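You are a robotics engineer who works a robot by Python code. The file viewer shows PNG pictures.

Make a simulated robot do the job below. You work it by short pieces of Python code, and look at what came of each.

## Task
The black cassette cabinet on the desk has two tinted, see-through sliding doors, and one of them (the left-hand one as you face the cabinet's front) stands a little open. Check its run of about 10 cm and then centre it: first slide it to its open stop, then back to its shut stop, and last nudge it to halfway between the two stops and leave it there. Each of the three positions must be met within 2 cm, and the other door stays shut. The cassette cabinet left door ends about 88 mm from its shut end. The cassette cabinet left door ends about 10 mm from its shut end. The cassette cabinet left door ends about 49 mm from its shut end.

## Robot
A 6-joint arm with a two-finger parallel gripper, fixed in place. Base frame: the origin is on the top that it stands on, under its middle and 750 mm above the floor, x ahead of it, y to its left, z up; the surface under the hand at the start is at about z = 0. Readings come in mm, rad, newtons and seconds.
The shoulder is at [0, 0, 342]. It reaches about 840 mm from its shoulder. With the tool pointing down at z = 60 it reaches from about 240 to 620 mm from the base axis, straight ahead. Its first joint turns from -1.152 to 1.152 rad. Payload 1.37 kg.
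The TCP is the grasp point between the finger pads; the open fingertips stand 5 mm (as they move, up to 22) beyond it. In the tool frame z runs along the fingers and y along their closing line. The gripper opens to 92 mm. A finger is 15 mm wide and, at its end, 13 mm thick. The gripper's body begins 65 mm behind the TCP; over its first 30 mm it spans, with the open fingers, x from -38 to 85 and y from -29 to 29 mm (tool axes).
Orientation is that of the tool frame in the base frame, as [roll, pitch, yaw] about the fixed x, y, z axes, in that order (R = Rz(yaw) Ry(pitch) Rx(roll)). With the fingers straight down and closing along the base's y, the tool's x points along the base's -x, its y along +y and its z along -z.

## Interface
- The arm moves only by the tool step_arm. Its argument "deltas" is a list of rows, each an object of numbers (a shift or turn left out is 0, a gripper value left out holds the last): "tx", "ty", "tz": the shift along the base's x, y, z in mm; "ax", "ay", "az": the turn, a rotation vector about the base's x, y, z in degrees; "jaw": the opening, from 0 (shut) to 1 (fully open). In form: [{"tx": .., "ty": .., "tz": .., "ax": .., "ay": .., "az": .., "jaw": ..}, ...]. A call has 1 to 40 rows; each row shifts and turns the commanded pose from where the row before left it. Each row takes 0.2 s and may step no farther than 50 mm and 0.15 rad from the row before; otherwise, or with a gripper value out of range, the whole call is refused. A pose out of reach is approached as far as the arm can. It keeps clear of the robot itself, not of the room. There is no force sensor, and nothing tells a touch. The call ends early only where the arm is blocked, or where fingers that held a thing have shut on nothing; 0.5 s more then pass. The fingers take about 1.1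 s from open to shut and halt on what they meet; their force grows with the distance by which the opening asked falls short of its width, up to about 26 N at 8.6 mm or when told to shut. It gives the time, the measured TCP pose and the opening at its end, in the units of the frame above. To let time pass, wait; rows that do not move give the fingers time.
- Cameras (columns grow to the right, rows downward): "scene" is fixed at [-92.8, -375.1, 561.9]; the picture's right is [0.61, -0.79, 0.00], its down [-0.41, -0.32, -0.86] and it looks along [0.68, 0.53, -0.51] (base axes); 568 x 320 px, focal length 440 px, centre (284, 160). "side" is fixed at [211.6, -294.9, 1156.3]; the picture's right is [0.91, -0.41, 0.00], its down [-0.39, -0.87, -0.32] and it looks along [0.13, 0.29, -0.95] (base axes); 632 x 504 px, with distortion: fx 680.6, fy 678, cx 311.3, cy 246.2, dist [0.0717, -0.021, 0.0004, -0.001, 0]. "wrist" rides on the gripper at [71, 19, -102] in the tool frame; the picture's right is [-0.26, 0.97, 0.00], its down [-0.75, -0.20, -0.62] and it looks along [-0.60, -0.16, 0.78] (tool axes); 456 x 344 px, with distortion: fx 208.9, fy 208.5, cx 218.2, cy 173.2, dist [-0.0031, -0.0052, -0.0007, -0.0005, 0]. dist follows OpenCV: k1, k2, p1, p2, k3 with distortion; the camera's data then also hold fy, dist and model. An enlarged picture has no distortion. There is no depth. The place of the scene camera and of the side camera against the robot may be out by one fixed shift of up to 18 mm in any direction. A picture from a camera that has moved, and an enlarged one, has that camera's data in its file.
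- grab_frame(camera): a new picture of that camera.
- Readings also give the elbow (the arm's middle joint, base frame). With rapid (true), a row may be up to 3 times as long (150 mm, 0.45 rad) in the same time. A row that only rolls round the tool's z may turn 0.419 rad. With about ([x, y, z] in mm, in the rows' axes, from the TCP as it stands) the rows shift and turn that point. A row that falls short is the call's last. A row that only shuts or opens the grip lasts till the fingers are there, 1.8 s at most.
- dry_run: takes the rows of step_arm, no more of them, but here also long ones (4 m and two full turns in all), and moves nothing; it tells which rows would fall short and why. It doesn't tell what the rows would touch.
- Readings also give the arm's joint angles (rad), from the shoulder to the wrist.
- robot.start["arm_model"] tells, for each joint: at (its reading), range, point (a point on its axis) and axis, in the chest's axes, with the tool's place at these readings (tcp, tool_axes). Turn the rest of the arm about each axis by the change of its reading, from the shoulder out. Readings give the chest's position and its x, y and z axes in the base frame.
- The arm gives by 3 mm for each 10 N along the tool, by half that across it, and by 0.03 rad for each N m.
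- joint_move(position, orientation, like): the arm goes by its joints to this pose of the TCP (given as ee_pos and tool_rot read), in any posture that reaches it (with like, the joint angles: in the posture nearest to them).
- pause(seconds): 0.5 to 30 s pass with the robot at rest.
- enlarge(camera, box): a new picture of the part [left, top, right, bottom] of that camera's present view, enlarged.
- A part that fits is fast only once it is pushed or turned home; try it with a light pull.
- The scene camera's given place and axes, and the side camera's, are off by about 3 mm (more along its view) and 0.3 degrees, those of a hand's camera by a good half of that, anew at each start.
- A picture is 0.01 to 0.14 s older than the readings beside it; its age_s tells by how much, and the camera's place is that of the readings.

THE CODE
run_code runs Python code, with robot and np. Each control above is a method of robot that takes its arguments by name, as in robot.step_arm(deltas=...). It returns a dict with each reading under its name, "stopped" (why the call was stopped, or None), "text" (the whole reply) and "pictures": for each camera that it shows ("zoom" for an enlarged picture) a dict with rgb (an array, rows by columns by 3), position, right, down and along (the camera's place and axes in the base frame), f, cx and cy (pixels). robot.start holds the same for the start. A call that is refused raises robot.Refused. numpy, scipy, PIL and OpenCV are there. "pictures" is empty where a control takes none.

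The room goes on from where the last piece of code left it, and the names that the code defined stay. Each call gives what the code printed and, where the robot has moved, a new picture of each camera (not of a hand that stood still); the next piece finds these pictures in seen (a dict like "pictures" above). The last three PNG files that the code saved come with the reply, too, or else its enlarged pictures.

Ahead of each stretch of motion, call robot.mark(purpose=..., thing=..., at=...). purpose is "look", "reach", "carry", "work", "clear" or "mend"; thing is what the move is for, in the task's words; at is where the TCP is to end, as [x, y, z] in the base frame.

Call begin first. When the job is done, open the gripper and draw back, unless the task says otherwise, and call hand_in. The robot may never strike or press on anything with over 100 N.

Request:
begin()

```text
The code runs in /workdir/runs/start0.
clock: 0.0
ee_pos: [465.8, 69.6, 222.3]
tool_rot: [3.14, 0.003, 3.139]
finger_gap: 92.1
joint angles: [-0.148, 0.695, 0.0, 1.674, 0.0, 0.77, 0.148]
elbow: [253.9, 38.4, 597.3]
chest position: [0.7, -0.1, 341.7]
chest axes: [[1.0, -0.0004, 0.0], [0.0004, 1.0, 0.0], [0.0, 0.0, 1.0]]
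at 0 s; pictures: scene, wrist, side
```

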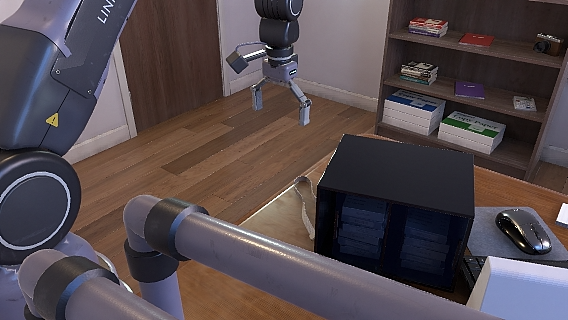

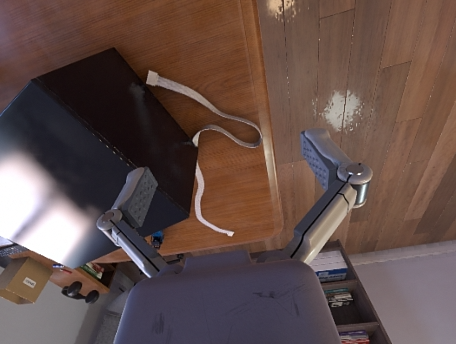

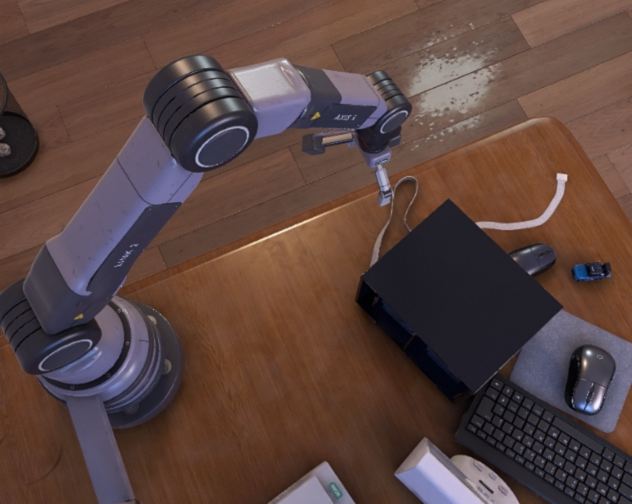

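```python
print(robot.start.keys())
print(robot.start['arm_model'])
for k,p in robot.start['pictures'].items():
    print(k,{a:b for a,b in p.items() if a!='rgb'})
from PIL import Image
r=robot.enlarge(camera='scene',box=[300,160,490,310])
z1=r['pictures']['zoom']; print({a:b for a,b in z1.items() if a!='rgb'}, z1['rgb'].shape)
r=robot.enlarge(camera='side',box=[340,250,510,410])
z2=r['pictures']['zoom']; print({a:b for a,b in z2.items() if a!='rgb'}, z2['rgb'].shape)
def gam(im,g=0.5): return (255*(im/255.)**g).astype(np.uint8)
Image.fromarray(gam(z1['rgb'])).save('a.png');Image.fromarray(gam(z2['rgb'])).save('b.png')
```

```text
dict_keys(['stopped', 'text', 'clock', 'ee_pos', 'tool_rot', 'finger_gap', 'joint angles', 'elbow', 'chest position', 'chest axes', 'pictures', 'arm_model'])
{'at': [-0.1487, 0.69534, 0.0, 1.67429, 0.00017, 0.77021, 0.14923], 'range': [[-1.11701, 1.11701], [-1.46608, 2.05949], [0.0, 0.0], [0.03491, 2.56563], [-2.86234, 2.86234], [-2.00713, 2.00713], [-3.00197, 3.00197]], 'point': [[0.0, 0.0, -122.0], [0.0, 0.0, 0.0], [68.1, 10.2, 82.6], [250.2, 37.5, 255.7], [334.0, 50.0, 212.4], [466.1, 69.8, 75.1], [466.2, 69.9, 7.1]], 'axis': [[0.0, 0.0, -1.0], [-0.1482, 0.989, 0.0], [0.0, 0.0, 0.0], [-0.1482, 0.989, 0.0], [0.6898, 0.1034, -0.7166], [-0.1481, 0.989, 0.0001], [0.0016, 0.0003, -1.0]], 'slides': [False, False, False, False, False, False, False], 'tcp': [466.4, 69.9, -118.9], 'tool_axes': [[-1.0, 0.0005, -0.0016], [0.0005, 1.0, 0.0003], [0.0016, 0.0003, -1.0]]}
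scene {'position': array([ -92.8, -375.1,  561.9]), 'right': array([ 0.6135, -0.7897,  0.    ]), 'down': array([-0.4054, -0.315 , -0.8581]), 'along': array([ 0.6777,  0.5265, -0.5134]), 'f': 439.6, 'cx': 284.0, 'cy': 160.0, 'age_s': 0.096}
wrist {'position': array([395.3,  87.8, 323.7]), 'right': array([2.62e-01, 9.65e-01, 9.00e-04]), 'down': array([ 0.7524, -0.2049,  0.626 ]), 'along': array([ 0.6043, -0.1633, -0.7799]), 'f': 208.9, 'cx': 218.2, 'cy': 173.2, 'fy': 208.5, 'dist': array([-0.0031, -0.0052, -0.0007, -0.0005,  0.    ]), 'model': 'radial', 'age_s': 0.019}
side {'position': array([ 211.6, -294.9, 1156.3]), 'right': array([ 0.9135, -0.4069,  0.    ]), 'down': array([-0.3859, -0.8663, -0.3171]), 'along': array([ 0.129 ,  0.2897, -0.9484]), 'f': 680.6, 'cx': 311.3, 'cy': 246.2, 'fy': 678.0, 'dist': array([ 0.0717, -0.021 ,  0.0004, -0.001 ,  0.    ]), 'model': 'radial', 'age_s': 0.115}
{'position': array([ -92.8, -375.1,  561.9]), 'right': array([ 0.6135, -0.7897,  0.    ]), 'down': array([-0.4054, -0.315 , -0.8581]), 'along': array([ 0.6777,  0.5265, -0.5134]), 'f': 937.8, 'cx': 47.2, 'cy': 0.0, 'age_s': 0.096} (320, 568, 3)
{'position': array([ 211.6, -294.9, 1156.3]), 'right': array([ 0.9135, -0.4069,  0.    ]), 'down': array([-0.3859, -0.8663, -0.3171]), 'along': array([ 0.129 ,  0.2897, -0.9484]), 'f': 2145.8, 'cx': -40.9, 'cy': -11.9, 'age_s': 0.115} (504, 632, 3)
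at 0 s; pictures: a.png, b.png
```

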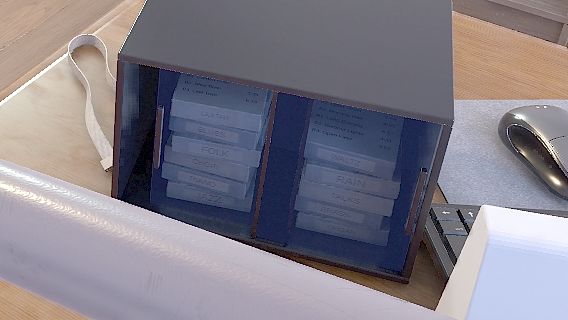

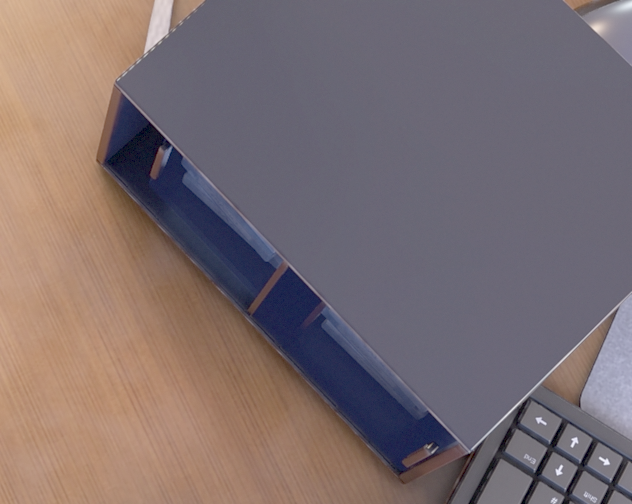

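```python
def zoom(cam,box,name=None,g=0.5,s=2):
    z=robot.enlarge(camera=cam,box=box)['pictures']['zoom']
    print(name,{a:b for a,b in z.items() if a in('f','cx','cy')})
    if name:
        im=Image.fromarray(gam(z['rgb'],g)); im=im.resize((im.width*s,im.height*s),Image.BICUBIC); im.save(name)
    return z
zs1=zoom('scene',[305,178,400,268],'a.png')
zd1=zoom('side',[350,265,430,355],'b.png')
zs2=zoom('scene',[385,195,480,300],'c.png')
```

```text
a.png {'f': 1563.0, 'cx': 40.4, 'cy': -64.0}
b.png {'f': 3806.6, 'cx': -123.5, 'cy': -105.4}
c.png {'f': 1339.7, 'cx': -168.6, 'cy': -106.7}
at 0 s; pictures: a.png, b.png, c.png
```

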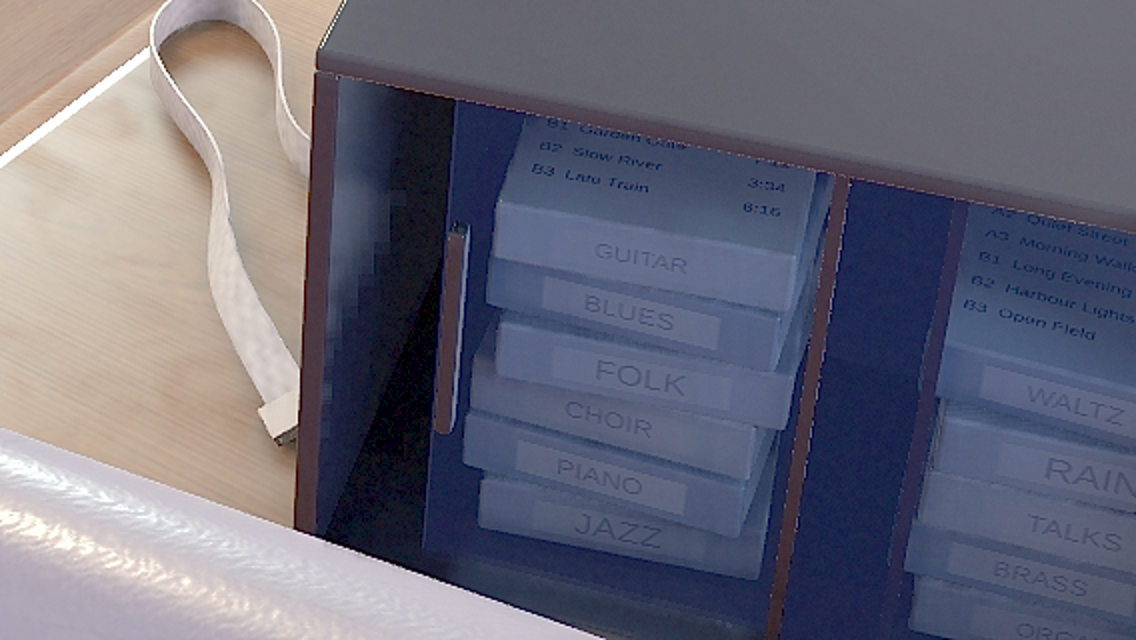

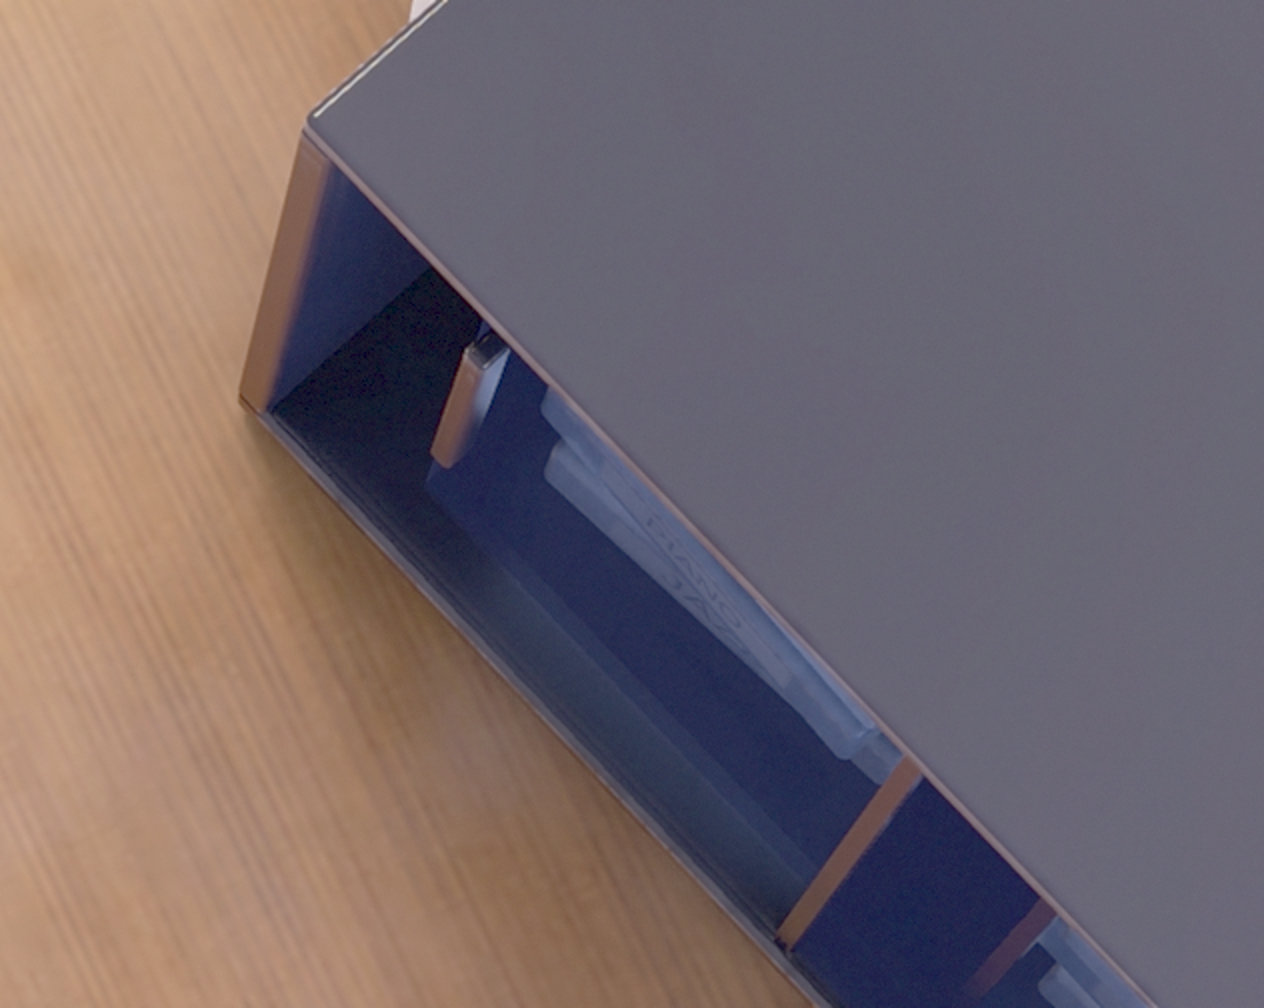

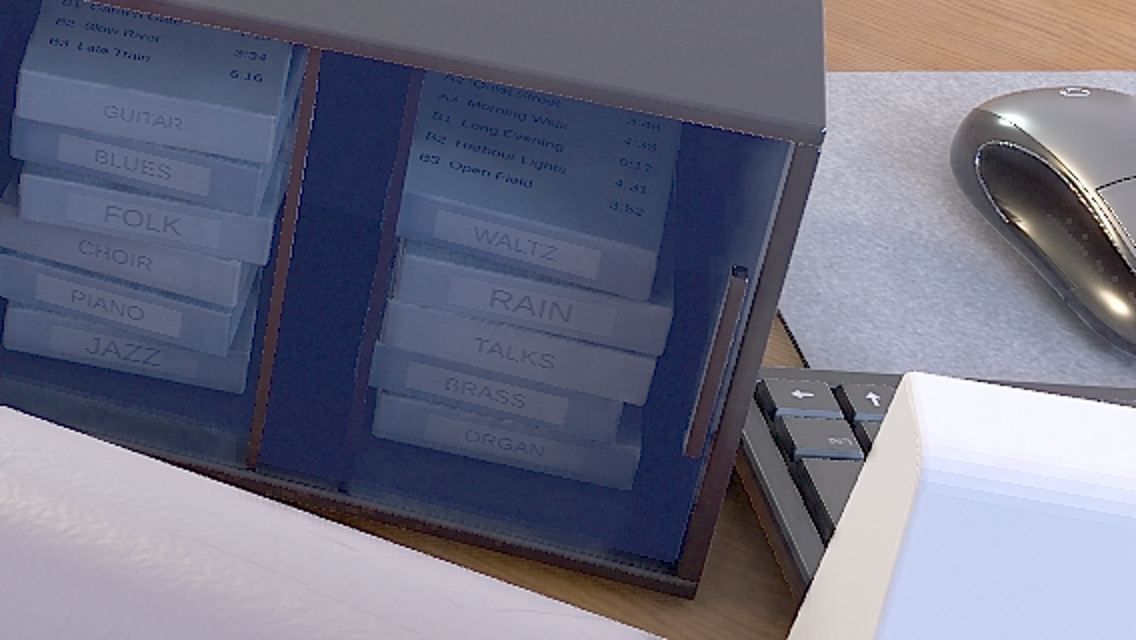

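```python
import cv2
def ray(p,u,v):
    fy=p.get('fy',p['f'])
    if 'dist' in p:
        K=np.array([[p['f'],0,p['cx']],[0,fy,p['cy']],[0,0,1]])
        x,y=cv2.undistortPoints(np.array([[[u,v]]],float),K,np.array(p['dist'])).ravel()
    else: x,y=(u-p['cx'])/p['f'],(v-p['cy'])/fy
    d=p['along']+x*p['right']+y*p['down']; return np.array(p['position'],float),d/np.linalg.norm(d)
def tri(*rs):
    A=np.zeros((3,3));b=np.zeros(3)
    for o,d in rs:
        M=np.eye(3)-np.outer(d,d);A+=M;b+=M@o
    x=np.linalg.solve(A,b); return x,[np.linalg.norm(np.cross(x-o,d)) for o,d in rs]
def atz(r,z): o,d=r; return o+d*(z-o[2])/d[2]
def proj(p,X):
    d=np.array(X,float)-p['position']; x,y=d@p['right']/(d@p['along']),d@p['down']/(d@p['along'])
    if 'dist' in p:
        k1,k2,p1,p2,k3=p['dist'];r2=x*x+y*y;s=1+k1*r2+k2*r2*r2
        x,y=x*s+2*p1*x*y+p2*(r2+2*x*x),y*s+p1*(r2+2*y*y)+2*p2*x*y
    return np.array([p['cx']+p['f']*x,p['cy']+p.get('fy',p['f'])*y])
np.set_printoptions(precision=1,suppress=True)
P=robot.start['pictures']
pts={'TL':(ray(zs1,316/2,68/2),ray(zd1,306/2,122/2)),
'BL':(ray(zs1,294/2,535/2),ray(zd1,240/2,400/2)),
'Htop':(ray(zs1,457/2,235/2),ray(zd1,474/2,360/2)),
'Hbot':(ray(zs1,443/2,433/2),ray(zd1,440/2,461/2)),
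'midtop':(ray(zs1,842/2,177/2),ray(zd1,912/2,765/2)),
'midbot':(ray(zs2,253/2,467/2),ray(zd1,786/2,944/2)),
'TR':(ray(zs2,826/2,134/2),ray(z2,470,452)),
'BR':(ray(zs2,695/2,598/2),ray(z2,404,483)),
'H2top':(ray(zs2,737/2,278/2),ray(z2,427,452)),
'H2bot':(ray(zs2,693/2,456/2),ray(z2,405,464)),
'TLback':(ray(P['scene'],344,134),ray(P['side'],449,199)),
'TRback':(ray(P['scene'],474,154),ray(P['side'],563,307)),
}
T={}
for k,v in pts.items():
    T[k],e=tri(*v); print(k,T[k],np.round(e,1))
u=T['TR']-T['TL'];print(np.linalg.norm(u),np.degrees(np.arctan2(u[1],u[0])))
```

```text
TL [394.5 -64.9 166.6] [1.6 1.6]
BL [391.1 -68.3  31.8] [2.7 2.7]
Htop [408.6 -96.  126. ] [1.7 1.7]
Hbot [408.7 -96.4  67.4] [1.8 1.8]
midtop [ 429.8 -176.   166.2] [2.1 2.1]
midbot [ 432.3 -175.6   21.5] [2. 2.]
TR [ 466.2 -287.6  170.6] [2. 2.]
BR [ 467.6 -287.    14.6] [1.7 1.7]
H2top [ 458.9 -278.7  126.6] [2.4 2.4]
H2bot [ 460.7 -279.    66.5] [2.1 2.1]
TLback [572.6  -7.6 170.4] [2.6 2.6]
TRback [ 644.2 -229.4  172.2] [1.5 1.5]
234.000670258916 -72.14779651178657
at 0 s; pictures: none, as the robot has not moved
```

```python
zw1=zoom('wrist',[0,20,160,140],'a.png',g=0.6)
zw2=zoom('wrist',[120,120,280,240],'b.png',g=0.6)
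zs3=zoom('scene',[220,40,380,150],'c.png',g=0.7)
```

```text
a.png {'f': 581.6, 'cx': 617.8, 'cy': 436.8}
b.png {'f': 594.5, 'cx': 279.7, 'cy': 153.7}
c.png {'f': 1278.8, 'cx': 237.5, 'cy': 349.1}
at 0 s; pictures: a.png, b.png, c.png
```

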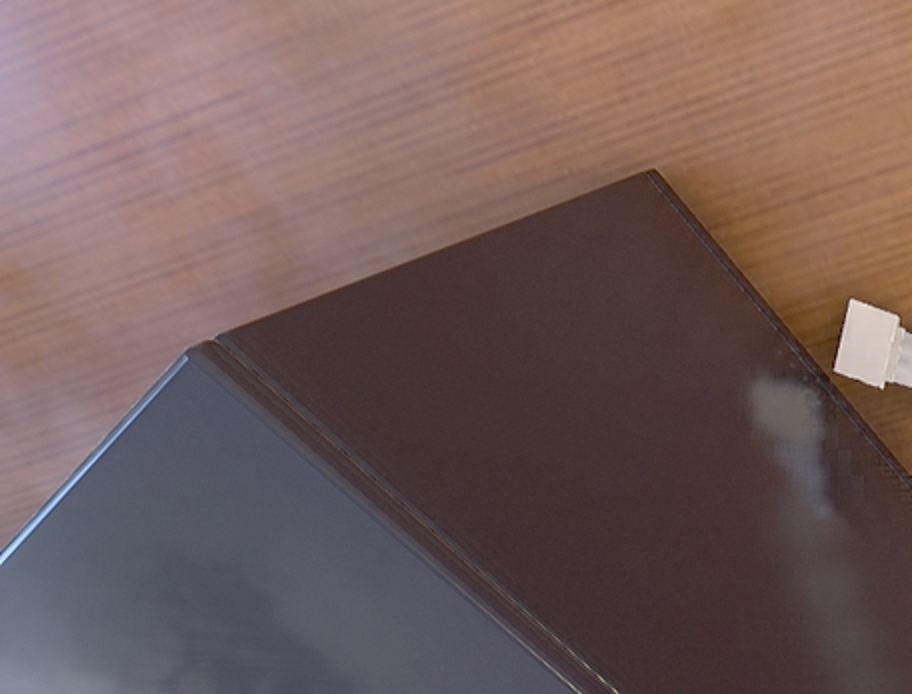

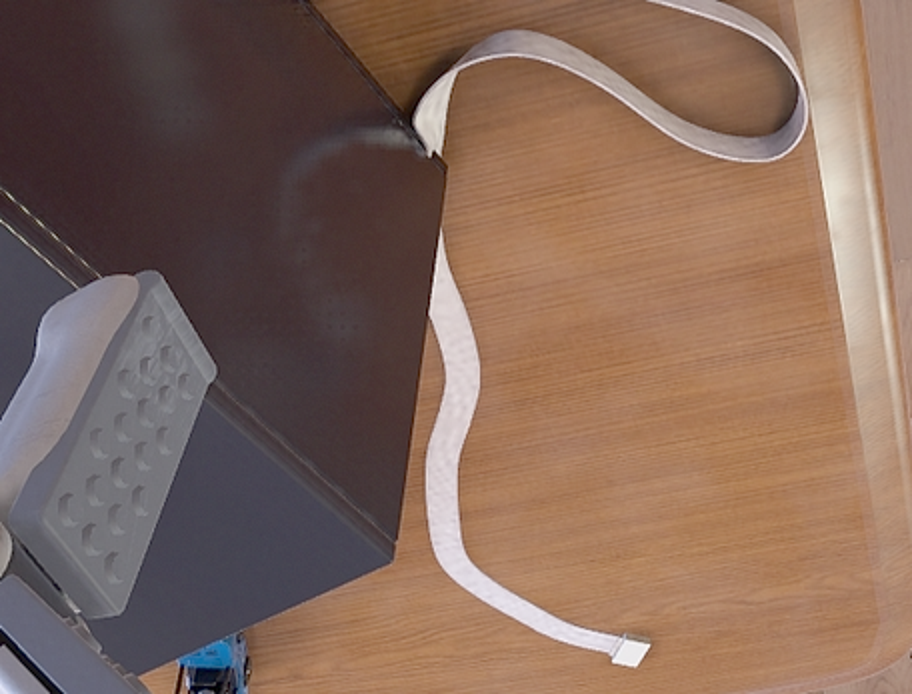

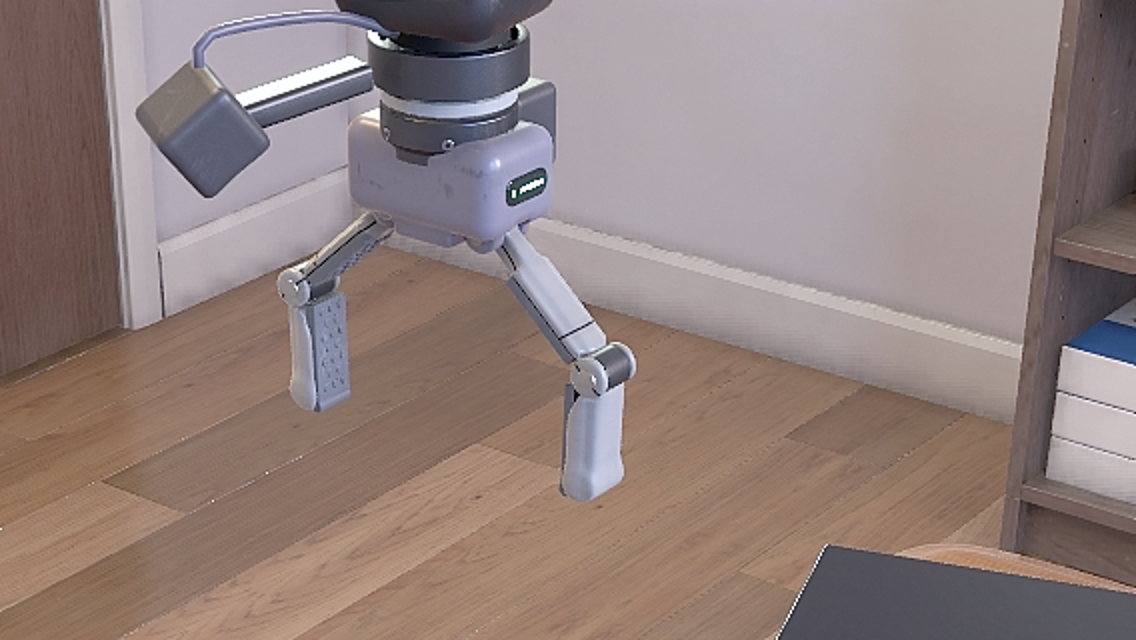

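```python
print('BL',atz(ray(zw1,656/2,169/2),0),'BLback',atz(ray(zw2,447/2,166/2),0))
for z in (152,156,160): print(z,atz(ray(zw1,192/2,346/2),z),atz(ray(zw2,394/2,561/2),z))
print('side BL at z14',atz(ray(zd1,239/2,403/2),14))
from scipy.spatial.transform import Rotation as Rot
R0=Rot.from_euler('xyz',robot.start['tool_rot']).as_matrix(); p0=np.array(robot.start['ee_pos'])
for s in (1,-1):
    for x in (7.5,-7.5):
        X=p0+R0@np.array([x,46*s,5]); print(X,proj(zs3,X)*2)
zd3=zoom('side',[290,110,420,220],'a.png',g=0.7)
for s in (1,-1):
    for x in (7.5,-7.5):
        X=p0+R0@np.array([x,46*s,5]); print(X,proj(zd3,X)*2)
zd4=zoom('side',[0,250,630,504],'b.png',g=0.7)
Image.fromarray(gam(P['scene']['rgb'],.7)).resize((1136,640),Image.BICUBIC).save('c.png')
```

```text
BL [400.3 -57.4   0. ] BLback [581.    0.6   0. ]
152 [399.8 -63.2 152. ] [588.7  -2.8 152. ]
156 [399.7 -59.7 156. ] [584.2  -0.7 156. ]
160 [399.6 -56.1 160. ] [579.7   1.4 160. ]
side BL at z14 [394.8 -67.5  14. ]
[458.4 115.6 217.4] [319.  437.7]
[473.4 115.6 217.4] [349.7 421.8]
[458.2  23.6 217.2] [552.9 519.3]
[473.2  23.6 217.2] [582.5 501.4]
a.png {'f': 3118.6, 'cx': 116.0, 'cy': 624.5}
[458.4 115.6 217.4] [582.1 331.6]
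[473.4 115.6 217.4] [663.4 298.8]
[458.2  23.6 217.2] [820.  798.4]
[473.2  23.6 217.2] [903.  763.8]
b.png {'f': 692.3, 'cx': 311.9, 'cy': 242.2}
at 0 s; pictures: a.png, b.png, c.png
```

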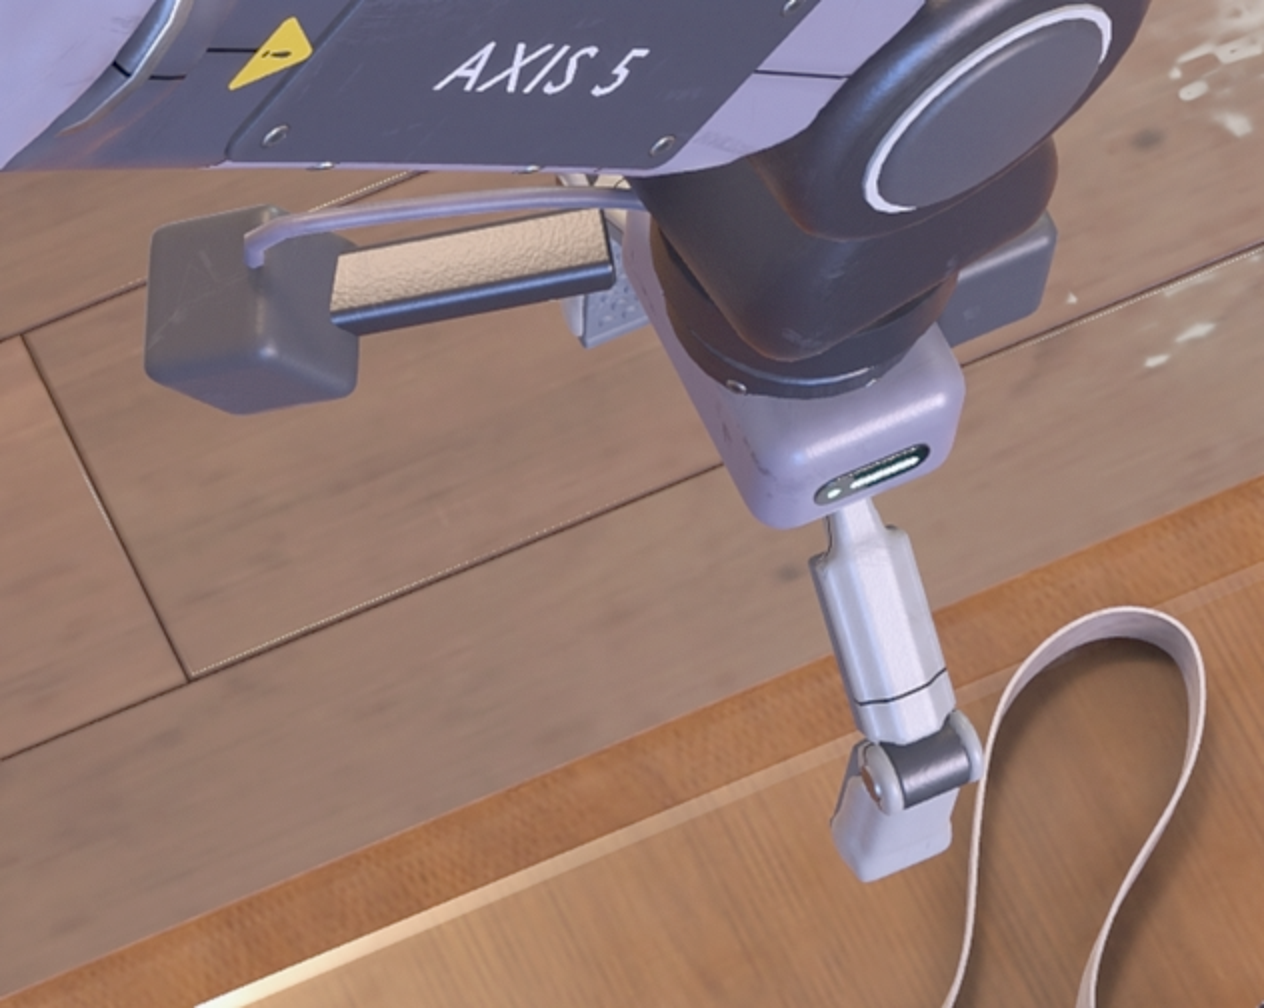

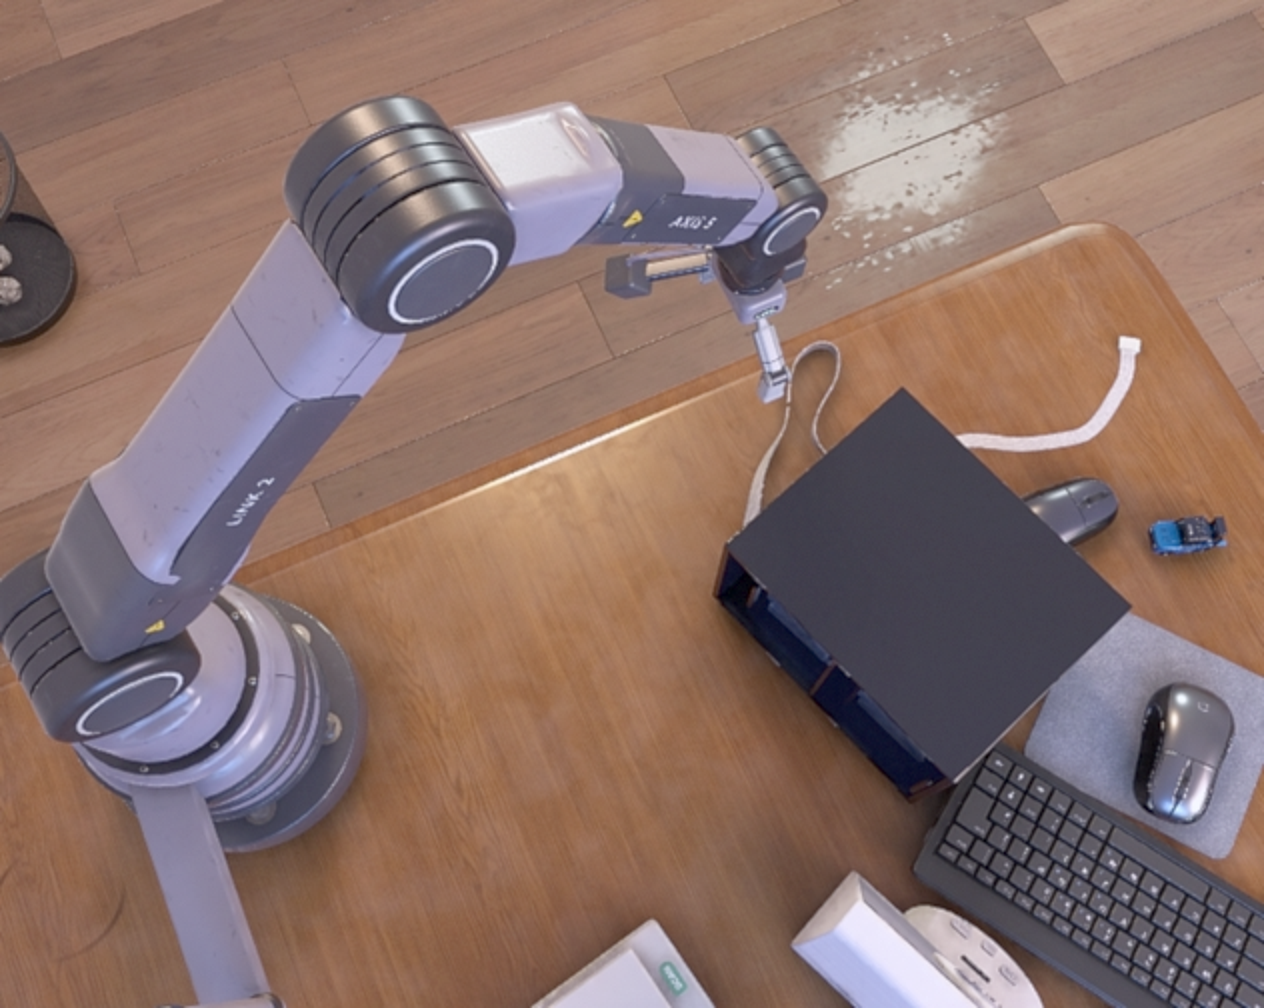

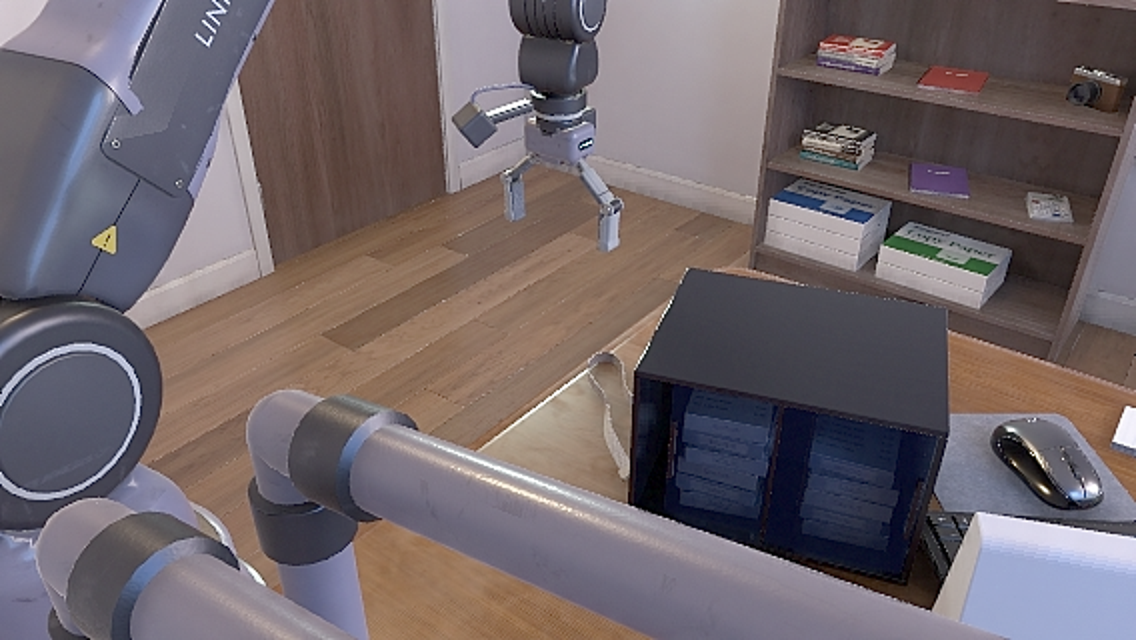

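```python
SH=np.array([6,8,-14.])
print('lamp',tri(ray(P['scene'],487.5,256.5),ray(P['side'],425,437)))
L=tri(ray(P['scene'],487.5,256.5),ray(P['side'],425,437))[0]
print(atz(ray(P['side'],395,473),L[2])+SH, 'scanner',atz(ray(P['side'],325,461),60)+SH)
AM=robot.start['arm_model']; CH=np.array(robot.start['chest position'])
def fk(q):
    R=np.eye(3);t=np.zeros(3);pts=[]
    for i in range(7):
        a=np.array(AM['axis'][i]);p=np.array(AM['point'][i]);pts.append(R@p+t+CH)
        Ri=Rot.from_rotvec(a*(q[i]-AM['at'][i])).as_matrix()
        t=R@(p-Ri@p)+t;R=R@Ri
    return R@np.array(AM['tcp'])+t+CH,R@np.array(AM['tool_axes']).T,pts
from scipy.optimize import least_squares
def ik(p,R,q0):
    def f(q):
        a,b,_=fk(q);return np.r_[a-p,300*Rot.from_matrix(b@R.T).as_rotvec(),q[2]]
    return least_squares(f,q0).x
yaw=np.radians(17.8); n=np.array([np.cos(yaw),np.sin(yaw),0]); u=np.array([np.sin(yaw),-np.cos(yaw),0]); ez=np.array([0,0,1.])
O=np.array([400.3,-57.4,0])
def C(a,b,z): return O+a*u+b*n+z*ez
def toC(X): d=np.array(X)-O; return np.array([d@u,d@n,d[2]])
def Rtool(pd):
    pd=np.radians(pd); z=np.cos(pd)*n-np.sin(pd)*ez; y=-u; return np.c_[np.cross(y,z),y,z]
Rg=Rtool(28)
cmd={'p':p0.copy(),'R':R0.copy()}
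def rows_for(poses):
    p,R=cmd['p'],cmd['R'];rows=[]
    for pp,RR,j in poses:
        d=pp-p;a=np.degrees(Rot.from_matrix(RR@R.T).as_rotvec())
        r=dict(tx=d[0],ty=d[1],tz=d[2],ax=a[0],ay=a[1],az=a[2])
        if j is not None:r['jaw']=j
        rows.append({k:float(v) for k,v in r.items()});p,R=pp,RR
    return rows
pre=C(33.5,-52,104)
c1=np.array([400,30,225.]);c2=C(30,-85,170)
rv=Rot.from_matrix(Rg@R0.T).as_rotvec()
N=16;poses=[];q=np.array(robot.start['joint angles'])
for i in range(1,N+1):
    s=i/N;s=0.5*s+0.5*(3*s*s-2*s**3)
    pp=(1-s)**3*p0+3*s*(1-s)**2*c1+3*s*s*(1-s)*c2+s**3*pre
    RR=Rot.from_rotvec(rv*s).as_matrix()@R0
    j=max(0.2,1-0.8*i/8)
    poses.append((pp,RR,j)); q=ik(pp,RR,q); pts=fk(q)[2]
    print(toC(pp),toC(pp+22*RR[:,2]),round(j,2),np.round(q,2).tolist(),pts[3],pts[5])
for a in (33,99,20):
    q=ik(C(a,-10,92),Rg,q);pts=fk(q)[2];print(np.round(q,2).tolist(),pts[3],pts[5])
print(robot.dry_run(deltas=rows_for(poses+[(C(a,-10,92),Rg,None) for a in (33,99,20,60)]))['text'])
```

```text
lamp (array([ 374.3, -319.7,  185.3]), [np.float64(6.267543274999425), np.float64(6.267543274999582)])
[ 321.3 -330.4  171.3] scanner [ 244.8 -277.4   46. ]
[-98.6  92.8 222.4] [-98.5  93.7 200.4] 0.9 [-0.14, 0.66, -0.0, 1.75, 0.0, 0.69, 0.13] [242.1  33.9 606.2] [450.3  63.2 416.2]
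[-94.6  81.7 221.8] [-94.3  83.7 199.9] 0.8 [-0.13, 0.62, -0.0, 1.84, 0.01, 0.58, 0.1] [232.4  29.2 615.2] [431.2  54.4 414.9]
[-88.5  68.2 220.2] [-88.   71.5 198.4] 0.7 [-0.1, 0.58, 0.0, 1.94, 0.03, 0.46, 0.04] [222.2  22.9 624.2] [408.7  42.3 411.9]
[-80.1  52.6 217.2] [-79.5  57.4 195.7] 0.6 [-0.07, 0.55, 0.0, 2.05, 0.08, 0.32, -0.06] [212.7  14.9 631.9] [383.7  26.9 406.4]
[-69.4  35.6 212.6] [-68.7  42.1 191.6] 0.5 [-0.02, 0.52, 0.0, 2.16, 0.3, 0.17, -0.34] [205.5   4.9 637.4] [357.1   8.5 398.1]
[-56.8  18.  206.3] [-56.   26.1 185.9] 0.4 [0.04, 0.51, -0.0, 2.27, 1.65, 0.09, -1.77] [202.3  -7.6 639.5] [330.  -12.3 386.7]
[-42.9   0.5 198.4] [-42.   10.3 178.7] 0.3 [0.11, 0.52, 0.0, 2.37, 2.48, 0.23, -2.69] [204.3 -23.4 637.3] [303.5 -34.7 372.2]
[-28.4 -15.8 188.9] [-27.5  -4.5 170.1] 0.2 [0.2, 0.56, 0.0, 2.45, 2.59, 0.42, -2.92] [211.6 -43.8 629.8] [278.7 -57.7 354.9]
[-14.2 -30.2 178.2] [-13.2 -17.3 160.4] 0.2 [0.3, 0.62, -0.0, 2.51, 2.59, 0.61, -3.05] [222.5 -69.4 616.2] [256.4 -80.  335.1]
[ -1.  -41.9 166.6] [ -0.2 -27.6 149.9] 0.2 [0.4, 0.7, 0.0, 2.54, 2.55, 0.79, -3.16] [234.  -99.1 596.9] [ 237.5 -100.6  313.6]
[ 10.4 -50.5 154.5] [ 11.1 -34.9 139. ] 0.2 [0.49, 0.79, -0.0, 2.55, 2.5, 0.94, -3.26] [ 243.4 -129.6  573.4] [ 222.3 -118.4  291.1]
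[ 19.5 -55.7 142.5] [ 20.1 -39.  128.2] 0.2 [0.56, 0.88, 0.0, 2.54, 2.44, 1.06, -3.33] [ 249.9 -157.3  548. ] [ 211.1 -132.9  268.4]
[ 26.1 -57.9 130.9] [ 26.6 -40.2 117.8] 0.2 [0.62, 0.96, 0.0, 2.51, 2.38, 1.16, -3.4] [ 254.3 -179.5  523.1] [ 203.7 -143.7  246.6]
[ 30.4 -57.4 120.4] [ 30.7 -38.9 108.3] 0.2 [0.65, 1.03, 0.0, 2.48, 2.34, 1.23, -3.44] [ 257.9 -195.3  500.2] [ 199.6 -151.   226.5]
[ 32.7 -55.1 111.3] [ 32.8 -36.1 100.2] 0.2 [0.67, 1.09, -0.0, 2.45, 2.31, 1.29, -3.47] [ 261.4 -205.3  480.6] [ 197.9 -155.3  209. ]
[ 33.5 -52.  104. ] [ 33.5 -32.6  93.7] 0.2 [0.67, 1.14, 0.0, 2.42, 2.28, 1.34, -3.49] [ 264.8 -210.8  465.2] [ 197.9 -157.4  195.1]
[0.55, 1.15, -0.0, 2.32, 2.38, 1.31, -3.4] [ 291.2 -176.6  459.4] [ 237.8 -144.1  183.1]
[0.68, 1.13, -0.0, 2.14, 2.21, 1.16, -3.26] [ 263.6 -211.6  466.3] [ 257.9 -207.   183.1]
[0.51, 1.16, -0.0, 2.35, 2.41, 1.35, -3.42] [ 297.4 -167.7  456.8] [ 233.8 -131.8  183.1]
would fall short: row 6, 7, 8, 9, 10, 11, 12, 13, 14, 15, 16, 17, 18, 19, 20 (row 6: the arm can't take that pose from this posture; short by 7.0 mm and 0.017 rad; another posture of the arm reaches the last pose)
at 0 s; pictures: scene, wrist, side
```

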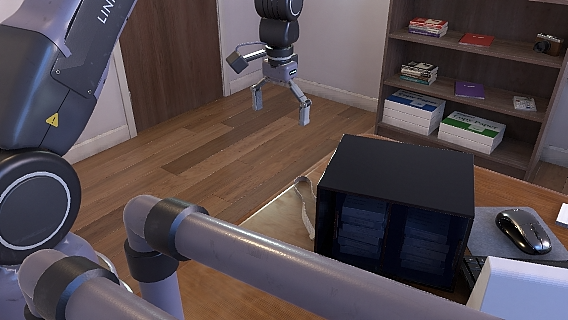

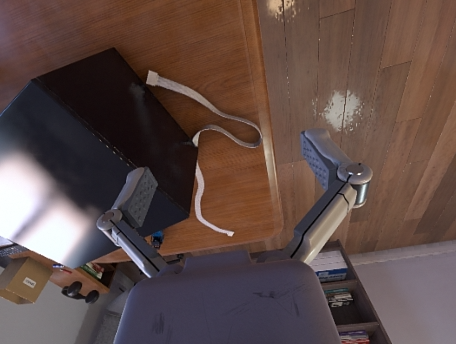

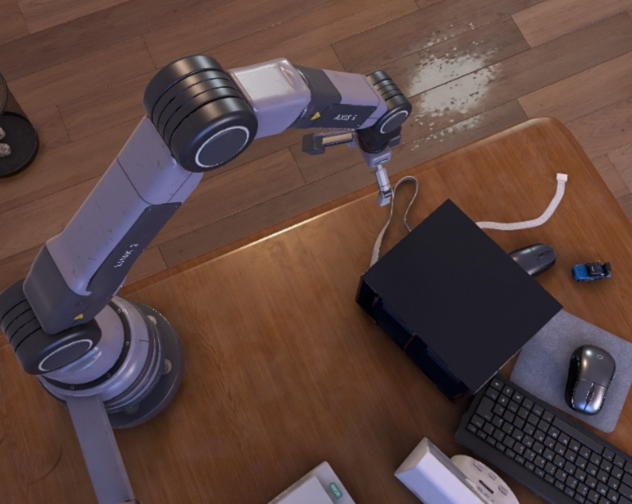

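```python
q0=ik(p0,R0,np.array(robot.start['joint angles']))
qg=ik(pre,Rg,np.array([0.67,1.14,0,2.42,-0.86,-1.34,-0.35]));print(np.round(qg,3).tolist())
print('linear')
for s in np.linspace(0,1,11):
    p,R,pts=fk(q0+(qg-q0)*s);print(toC(p),toC(p+R@[0,-55,5]))
def sm(s): s=np.clip(s,0,1);return 3*s*s-2*s**3
N=20;poses=[]
print('shaped')
for i in range(1,N+1):
    s=i/N;s=0.6*s+0.4*sm(s)
    w=np.array([0.5*s+0.5*sm(s),s**1.7,0,1-(1-s)**2.2,sm((s-0.3)/0.7),s,sm((s-0.3)/0.7)])
    q=q0+(qg-q0)*w;p,R,pts=fk(q);j=max(0.2,1-0.8*i/9)
    poses.append((p,R,j));print(toC(p),toC(p+R@[0,-15-46*j,22]),toC(p+R@[71,19,-102]),np.round(q,2).tolist())
rows=rows_for(poses)
print([ (round(np.linalg.norm([r['tx'],r['ty'],r['tz']])),round(np.radians(np.linalg.norm([r['ax'],r['ay'],r['az']])),3).item()) for r in rows])
print(robot.dry_run(deltas=rows_for(poses+[(C(a,-10,92),Rg,None) for a in (33,99,20,60)]))['text'])
```

```text
[0.674, 1.136, 0.0, 2.42, -0.857, -1.336, -0.352]
linear
[-100.9  101.2  222.3] [-48.6  84.3 217.2]
[-53.   97.3 187.6] [  0.2  82.7 184.9]
[-12.3  87.8 157. ] [ 41.7  76.2 156.3]
[ 19.8  73.9 130.3] [ 74.4  65.8 131.1]
[ 42.4  57.2 107.8] [ 97.4  52.6 109.4]
[55.6 38.8 89.9] [110.8  37.6  91.8]
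[60.3 19.6 77.7] [115.4  21.5  79.3]
[57.9  0.7 72.3] [112.9   4.9  73.2]
[ 50.7 -17.5  74.6] [105.6 -11.9  74.6]
[ 41.6 -34.9  85.2] [ 96.5 -29.2  84.2]
[ 33.5 -52.  104. ] [ 88.5 -47.6 101.7]
shaped
[-95.2  93.4 210.6] [-41.3  75.4 188.4] [-136.3   30.4  311.4] [-0.13, 0.69, -0.0, 1.73, 0.0, 0.69, 0.15]
[-87.4  83.9 197.3] [-37.6  66.7 175. ] [-130.2   20.   296.8] [-0.11, 0.7, -0.0, 1.79, 0.0, 0.61, 0.15]
[-77.5  72.9 183.1] [-31.9  56.3 160.7] [-122.4    8.1  281. ] [-0.09, 0.7, -0.0, 1.86, 0.0, 0.52, 0.15]
[-65.3  60.5 168.6] [-23.9  44.6 146.1] [-113.1   -5.3  264.5] [-0.05, 0.71, -0.0, 1.92, 0.0, 0.42, 0.15]
[-51.2  46.9 154.3] [-13.9  31.8 131.7] [-102.4  -19.7  247.9] [-0.01, 0.72, -0.0, 1.98, 0.0, 0.32, 0.15]
[-35.3  32.2 140.7] [ -2.1  18.1 118.1] [-90.6 -34.9 231.4] [0.03, 0.74, -0.0, 2.05, 0.0, 0.2, 0.15]
[-18.   16.8 128.1] [ 11.3   4.  105.6] [-78.  -50.9 215.5] [0.09, 0.76, -0.0, 2.11, -0.0, 0.09, 0.15]
[ -0.1   1.  116.8] [26.2 -9.2 94.8] [-63.1 -69.2 200. ] [0.14, 0.78, -0.0, 2.16, -0.03, -0.04, 0.13]
[ 16.2 -14.  107. ] [ 40.  -20.5  85.5] [-47.1 -89.3 185.3] [0.2, 0.8, -0.0, 2.21, -0.09, -0.16, 0.1]
[ 29.2 -27.   98.7] [ 54.1 -31.   77.8] [ -31.4 -109.7  171.5] [0.26, 0.83, -0.0, 2.26, -0.17, -0.29, 0.05]
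[ 37.8 -37.3  92. ] [ 63.4 -37.9  71.7] [ -17.2 -128.6  158.7] [0.32, 0.86, -0.0, 2.3, -0.27, -0.41, -0.01]
[ 41.7 -44.5  87.2] [ 67.6 -41.3  67.6] [  -5.2 -144.9  146.7] [0.38, 0.89, -0.0, 2.33, -0.37, -0.54, -0.07]
[ 41.5 -49.1  84.6] [ 67.3 -42.   65.7] [   4.  -157.7  135.6] [0.44, 0.92, -0.0, 2.36, -0.48, -0.66, -0.13]
[ 38.6 -51.6  84.2] [ 63.9 -40.7  66.4] [  10.4 -166.9  125.6] [0.49, 0.95, -0.0, 2.38, -0.58, -0.78, -0.19]
[ 34.6 -52.7  85.9] [ 59.1 -38.6  69.4] [  14.  -172.8  116.6] [0.54, 0.99, -0.0, 2.4, -0.67, -0.89, -0.24]
[ 31.  -52.8  89.2] [ 54.9 -36.3  74.1] [  15.7 -176.   109. ] [0.58, 1.02, -0.0, 2.41, -0.74, -1.0, -0.28]
[ 28.8 -52.6  93.3] [ 52.3 -34.3  79.7] [  16.  -177.3  102.6] [0.61, 1.05, -0.0, 2.41, -0.8, -1.1, -0.32]
[ 28.6 -52.2  97.6] [ 52.1 -33.   85.3] [  15.6 -177.2   97.3] [0.64, 1.08, -0.0, 2.42, -0.83, -1.19, -0.34]
[ 30.4 -52.  101.2] [ 54.1 -32.4  90.1] [  15.  -176.5   92.9] [0.66, 1.11, -0.0, 2.42, -0.85, -1.27, -0.35]
[ 33.5 -52.  104. ] [ 57.7 -32.6  93.7] [  14.5 -175.4   89.2] [0.67, 1.14, -0.0, 2.42, -0.86, -1.34, -0.35]
[(15, 0.021), (18, 0.028), (21, 0.035), (23, 0.042), (24, 0.05), (26, 0.058), (26, 0.062), (26, 0.047), (24, 0.059), (20, 0.085), (15, 0.107), (10, 0.12), (5, 0.124), (4, 0.121), (4, 0.112), (5, 0.1), (5, 0.088), (4, 0.077), (4, 0.068), (4, 0.061)]
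every row is in reach
at 0 s; pictures: scene, wrist, side
```

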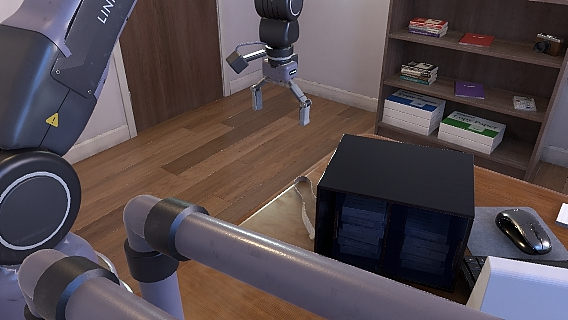

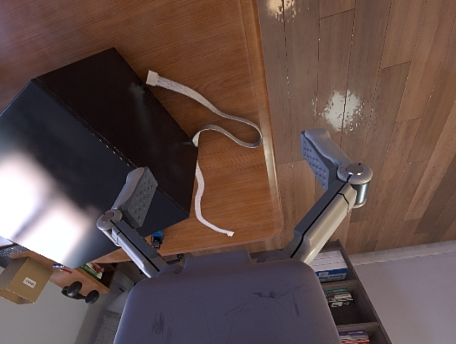

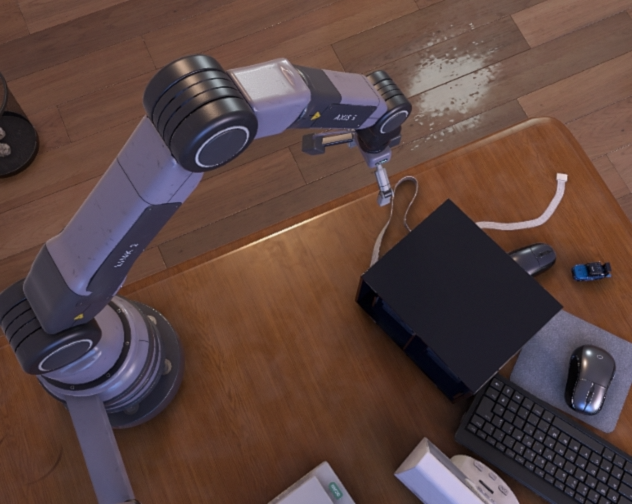

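```python
def boxdist(X):
    c=toC(X);d=np.maximum(np.maximum(np.array([0,0,0])-c,c-np.array([234,190,158])),0);return np.linalg.norm(d)
def handpts(p,R,j):
    g=46*j;out=[]
    for s in(1,-1):
        for x in(-8,8):
            out+=[[x,s*(g+13),22],[x,s*(g+22),-25],[x,s*g,22]]
        out+=[[-38,s*35,-65],[85,s*35,-65]]
    return [p+R@np.array(o) for o in out]
c1=C(-85,10,200);c2=C(-40,-70,125)
N=18;poses=[];q=q0.copy()
for i in range(1,N+1):
    s=i/N;s=0.5*s+0.5*sm(s)
    pp=(1-s)**3*p0+3*s*(1-s)**2*c1+3*s*s*(1-s)*c2+s**3*pre
    w5=np.clip((s-0.25)/0.75,0,1)**1.5
    qw=q0[4:]+(qg[4:]-q0[4:])*np.array([w5,s,s])
    x=least_squares(lambda x:fk(np.r_[x[0],x[1],0,x[2],qw])[0]-pp,q[[0,1,3]]).x
    q=np.r_[x[0],x[1],0,x[2],qw];p,R,pts=fk(q);j=max(0.2,1-0.8*i/9)
    R=Rot.from_matrix(R).as_matrix()
    if i==N:p,R=pre,Rg
    poses.append((p,R,j));print(toC(p),round(min(boxdist(h) for h in handpts(p,R,min(1,j+0.15)))),p+R@[71,19,-102],np.round(q,2).tolist())
rows=rows_for(poses)
print([ (round(np.linalg.norm([r['tx'],r['ty'],r['tz']])),round(np.radians(np.linalg.norm([r['ax'],r['ay'],r['az']])),3).item()) for r in rows])
print(robot.dry_run(deltas=rows_for(poses+[(C(a,-10,92),Rg,None) for a in (33,99,20,60)]))['text'])
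```

```text
[-99.3  92.4 220. ] 57 [383.7  83.3 319.9] [-0.14, 0.67, 0.0, 1.75, 0.0, 0.7, 0.13]
[-97.   81.5 216.6] 54 [370.4  76.6 314. ] [-0.13, 0.64, 0.0, 1.82, 0.0, 0.61, 0.11]
[-93.9  68.9 212.1] 51 [355.3  68.6 306.3] [-0.12, 0.61, 0.0, 1.91, 0.0, 0.51, 0.09]
[-89.9  55.  206.4] 48 [339.   59.5 296.8] [-0.11, 0.59, 0.0, 2.0, 0.0, 0.4, 0.06]
[-85.   40.3 199.5] 44 [322.1  49.5 285.5] [-0.09, 0.57, 0.0, 2.1, 0.0, 0.27, 0.03]
[-79.1  25.3 191.4] 38 [305.1  37.9 272.7] [-0.07, 0.56, 0.0, 2.19, -0.01, 0.14, 0.0]
[-72.2  10.6 182.4] 33 [288.8  24.  258.6] [-0.04, 0.57, 0.0, 2.27, -0.05, 0.0, -0.03]
[-64.2  -3.5 172.7] 28 [273.8   8.3 243.7] [-0.0, 0.58, 0.0, 2.35, -0.1, -0.14, -0.07]
[-55.3 -16.4 162.7] 24 [260.6  -8.8 228.4] [0.05, 0.61, 0.0, 2.42, -0.16, -0.29, -0.1]
[-45.6 -27.7 152.7] 19 [249.7 -26.4 212.7] [0.12, 0.65, 0.0, 2.47, -0.24, -0.43, -0.14]
[-35.2 -37.1 143. ] 21 [240.9 -43.9 196.7] [0.19, 0.7, 0.0, 2.51, -0.32, -0.57, -0.17]
[-24.3 -44.4 134.1] 26 [234.3 -60.5 180.3] [0.28, 0.76, 0.0, 2.53, -0.4, -0.71, -0.2]
[-13.3 -49.7 126.1] 30 [229.9 -75.7 163.5] [0.36, 0.83, 0.0, 2.54, -0.49, -0.85, -0.23]
[ -2.3 -52.9 119.3] 32 [227.7 -89.1 146.6] [0.45, 0.9, 0.0, 2.53, -0.58, -0.97, -0.26]
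[  8.2 -54.4 113.7] 33 [ 227.8 -100.6  130.1] [0.53, 0.97, 0.0, 2.52, -0.66, -1.08, -0.29]
[ 17.9 -54.4 109.4] 32 [ 229.8 -110.3  114.5] [0.59, 1.03, 0.0, 2.49, -0.74, -1.18, -0.32]
[ 26.5 -53.4 106.2] 31 [ 233.4 -118.4  100.6] [0.64, 1.09, 0.0, 2.45, -0.8, -1.27, -0.34]
[ 33.5 -52.  104. ] 29 [ 237.7 -124.8   89.2] [0.67, 1.14, 0.0, 2.42, -0.86, -1.34, -0.35]
[(9, 0.029), (12, 0.037), (14, 0.042), (16, 0.047), (17, 0.049), (18, 0.055), (19, 0.067), (19, 0.07), (19, 0.069), (18, 0.067), (17, 0.067), (16, 0.072), (15, 0.08), (13, 0.088), (12, 0.093), (11, 0.092), (9, 0.086), (7, 0.074)]
every row is in reach
at 0 s; pictures: scene, wrist, side
```

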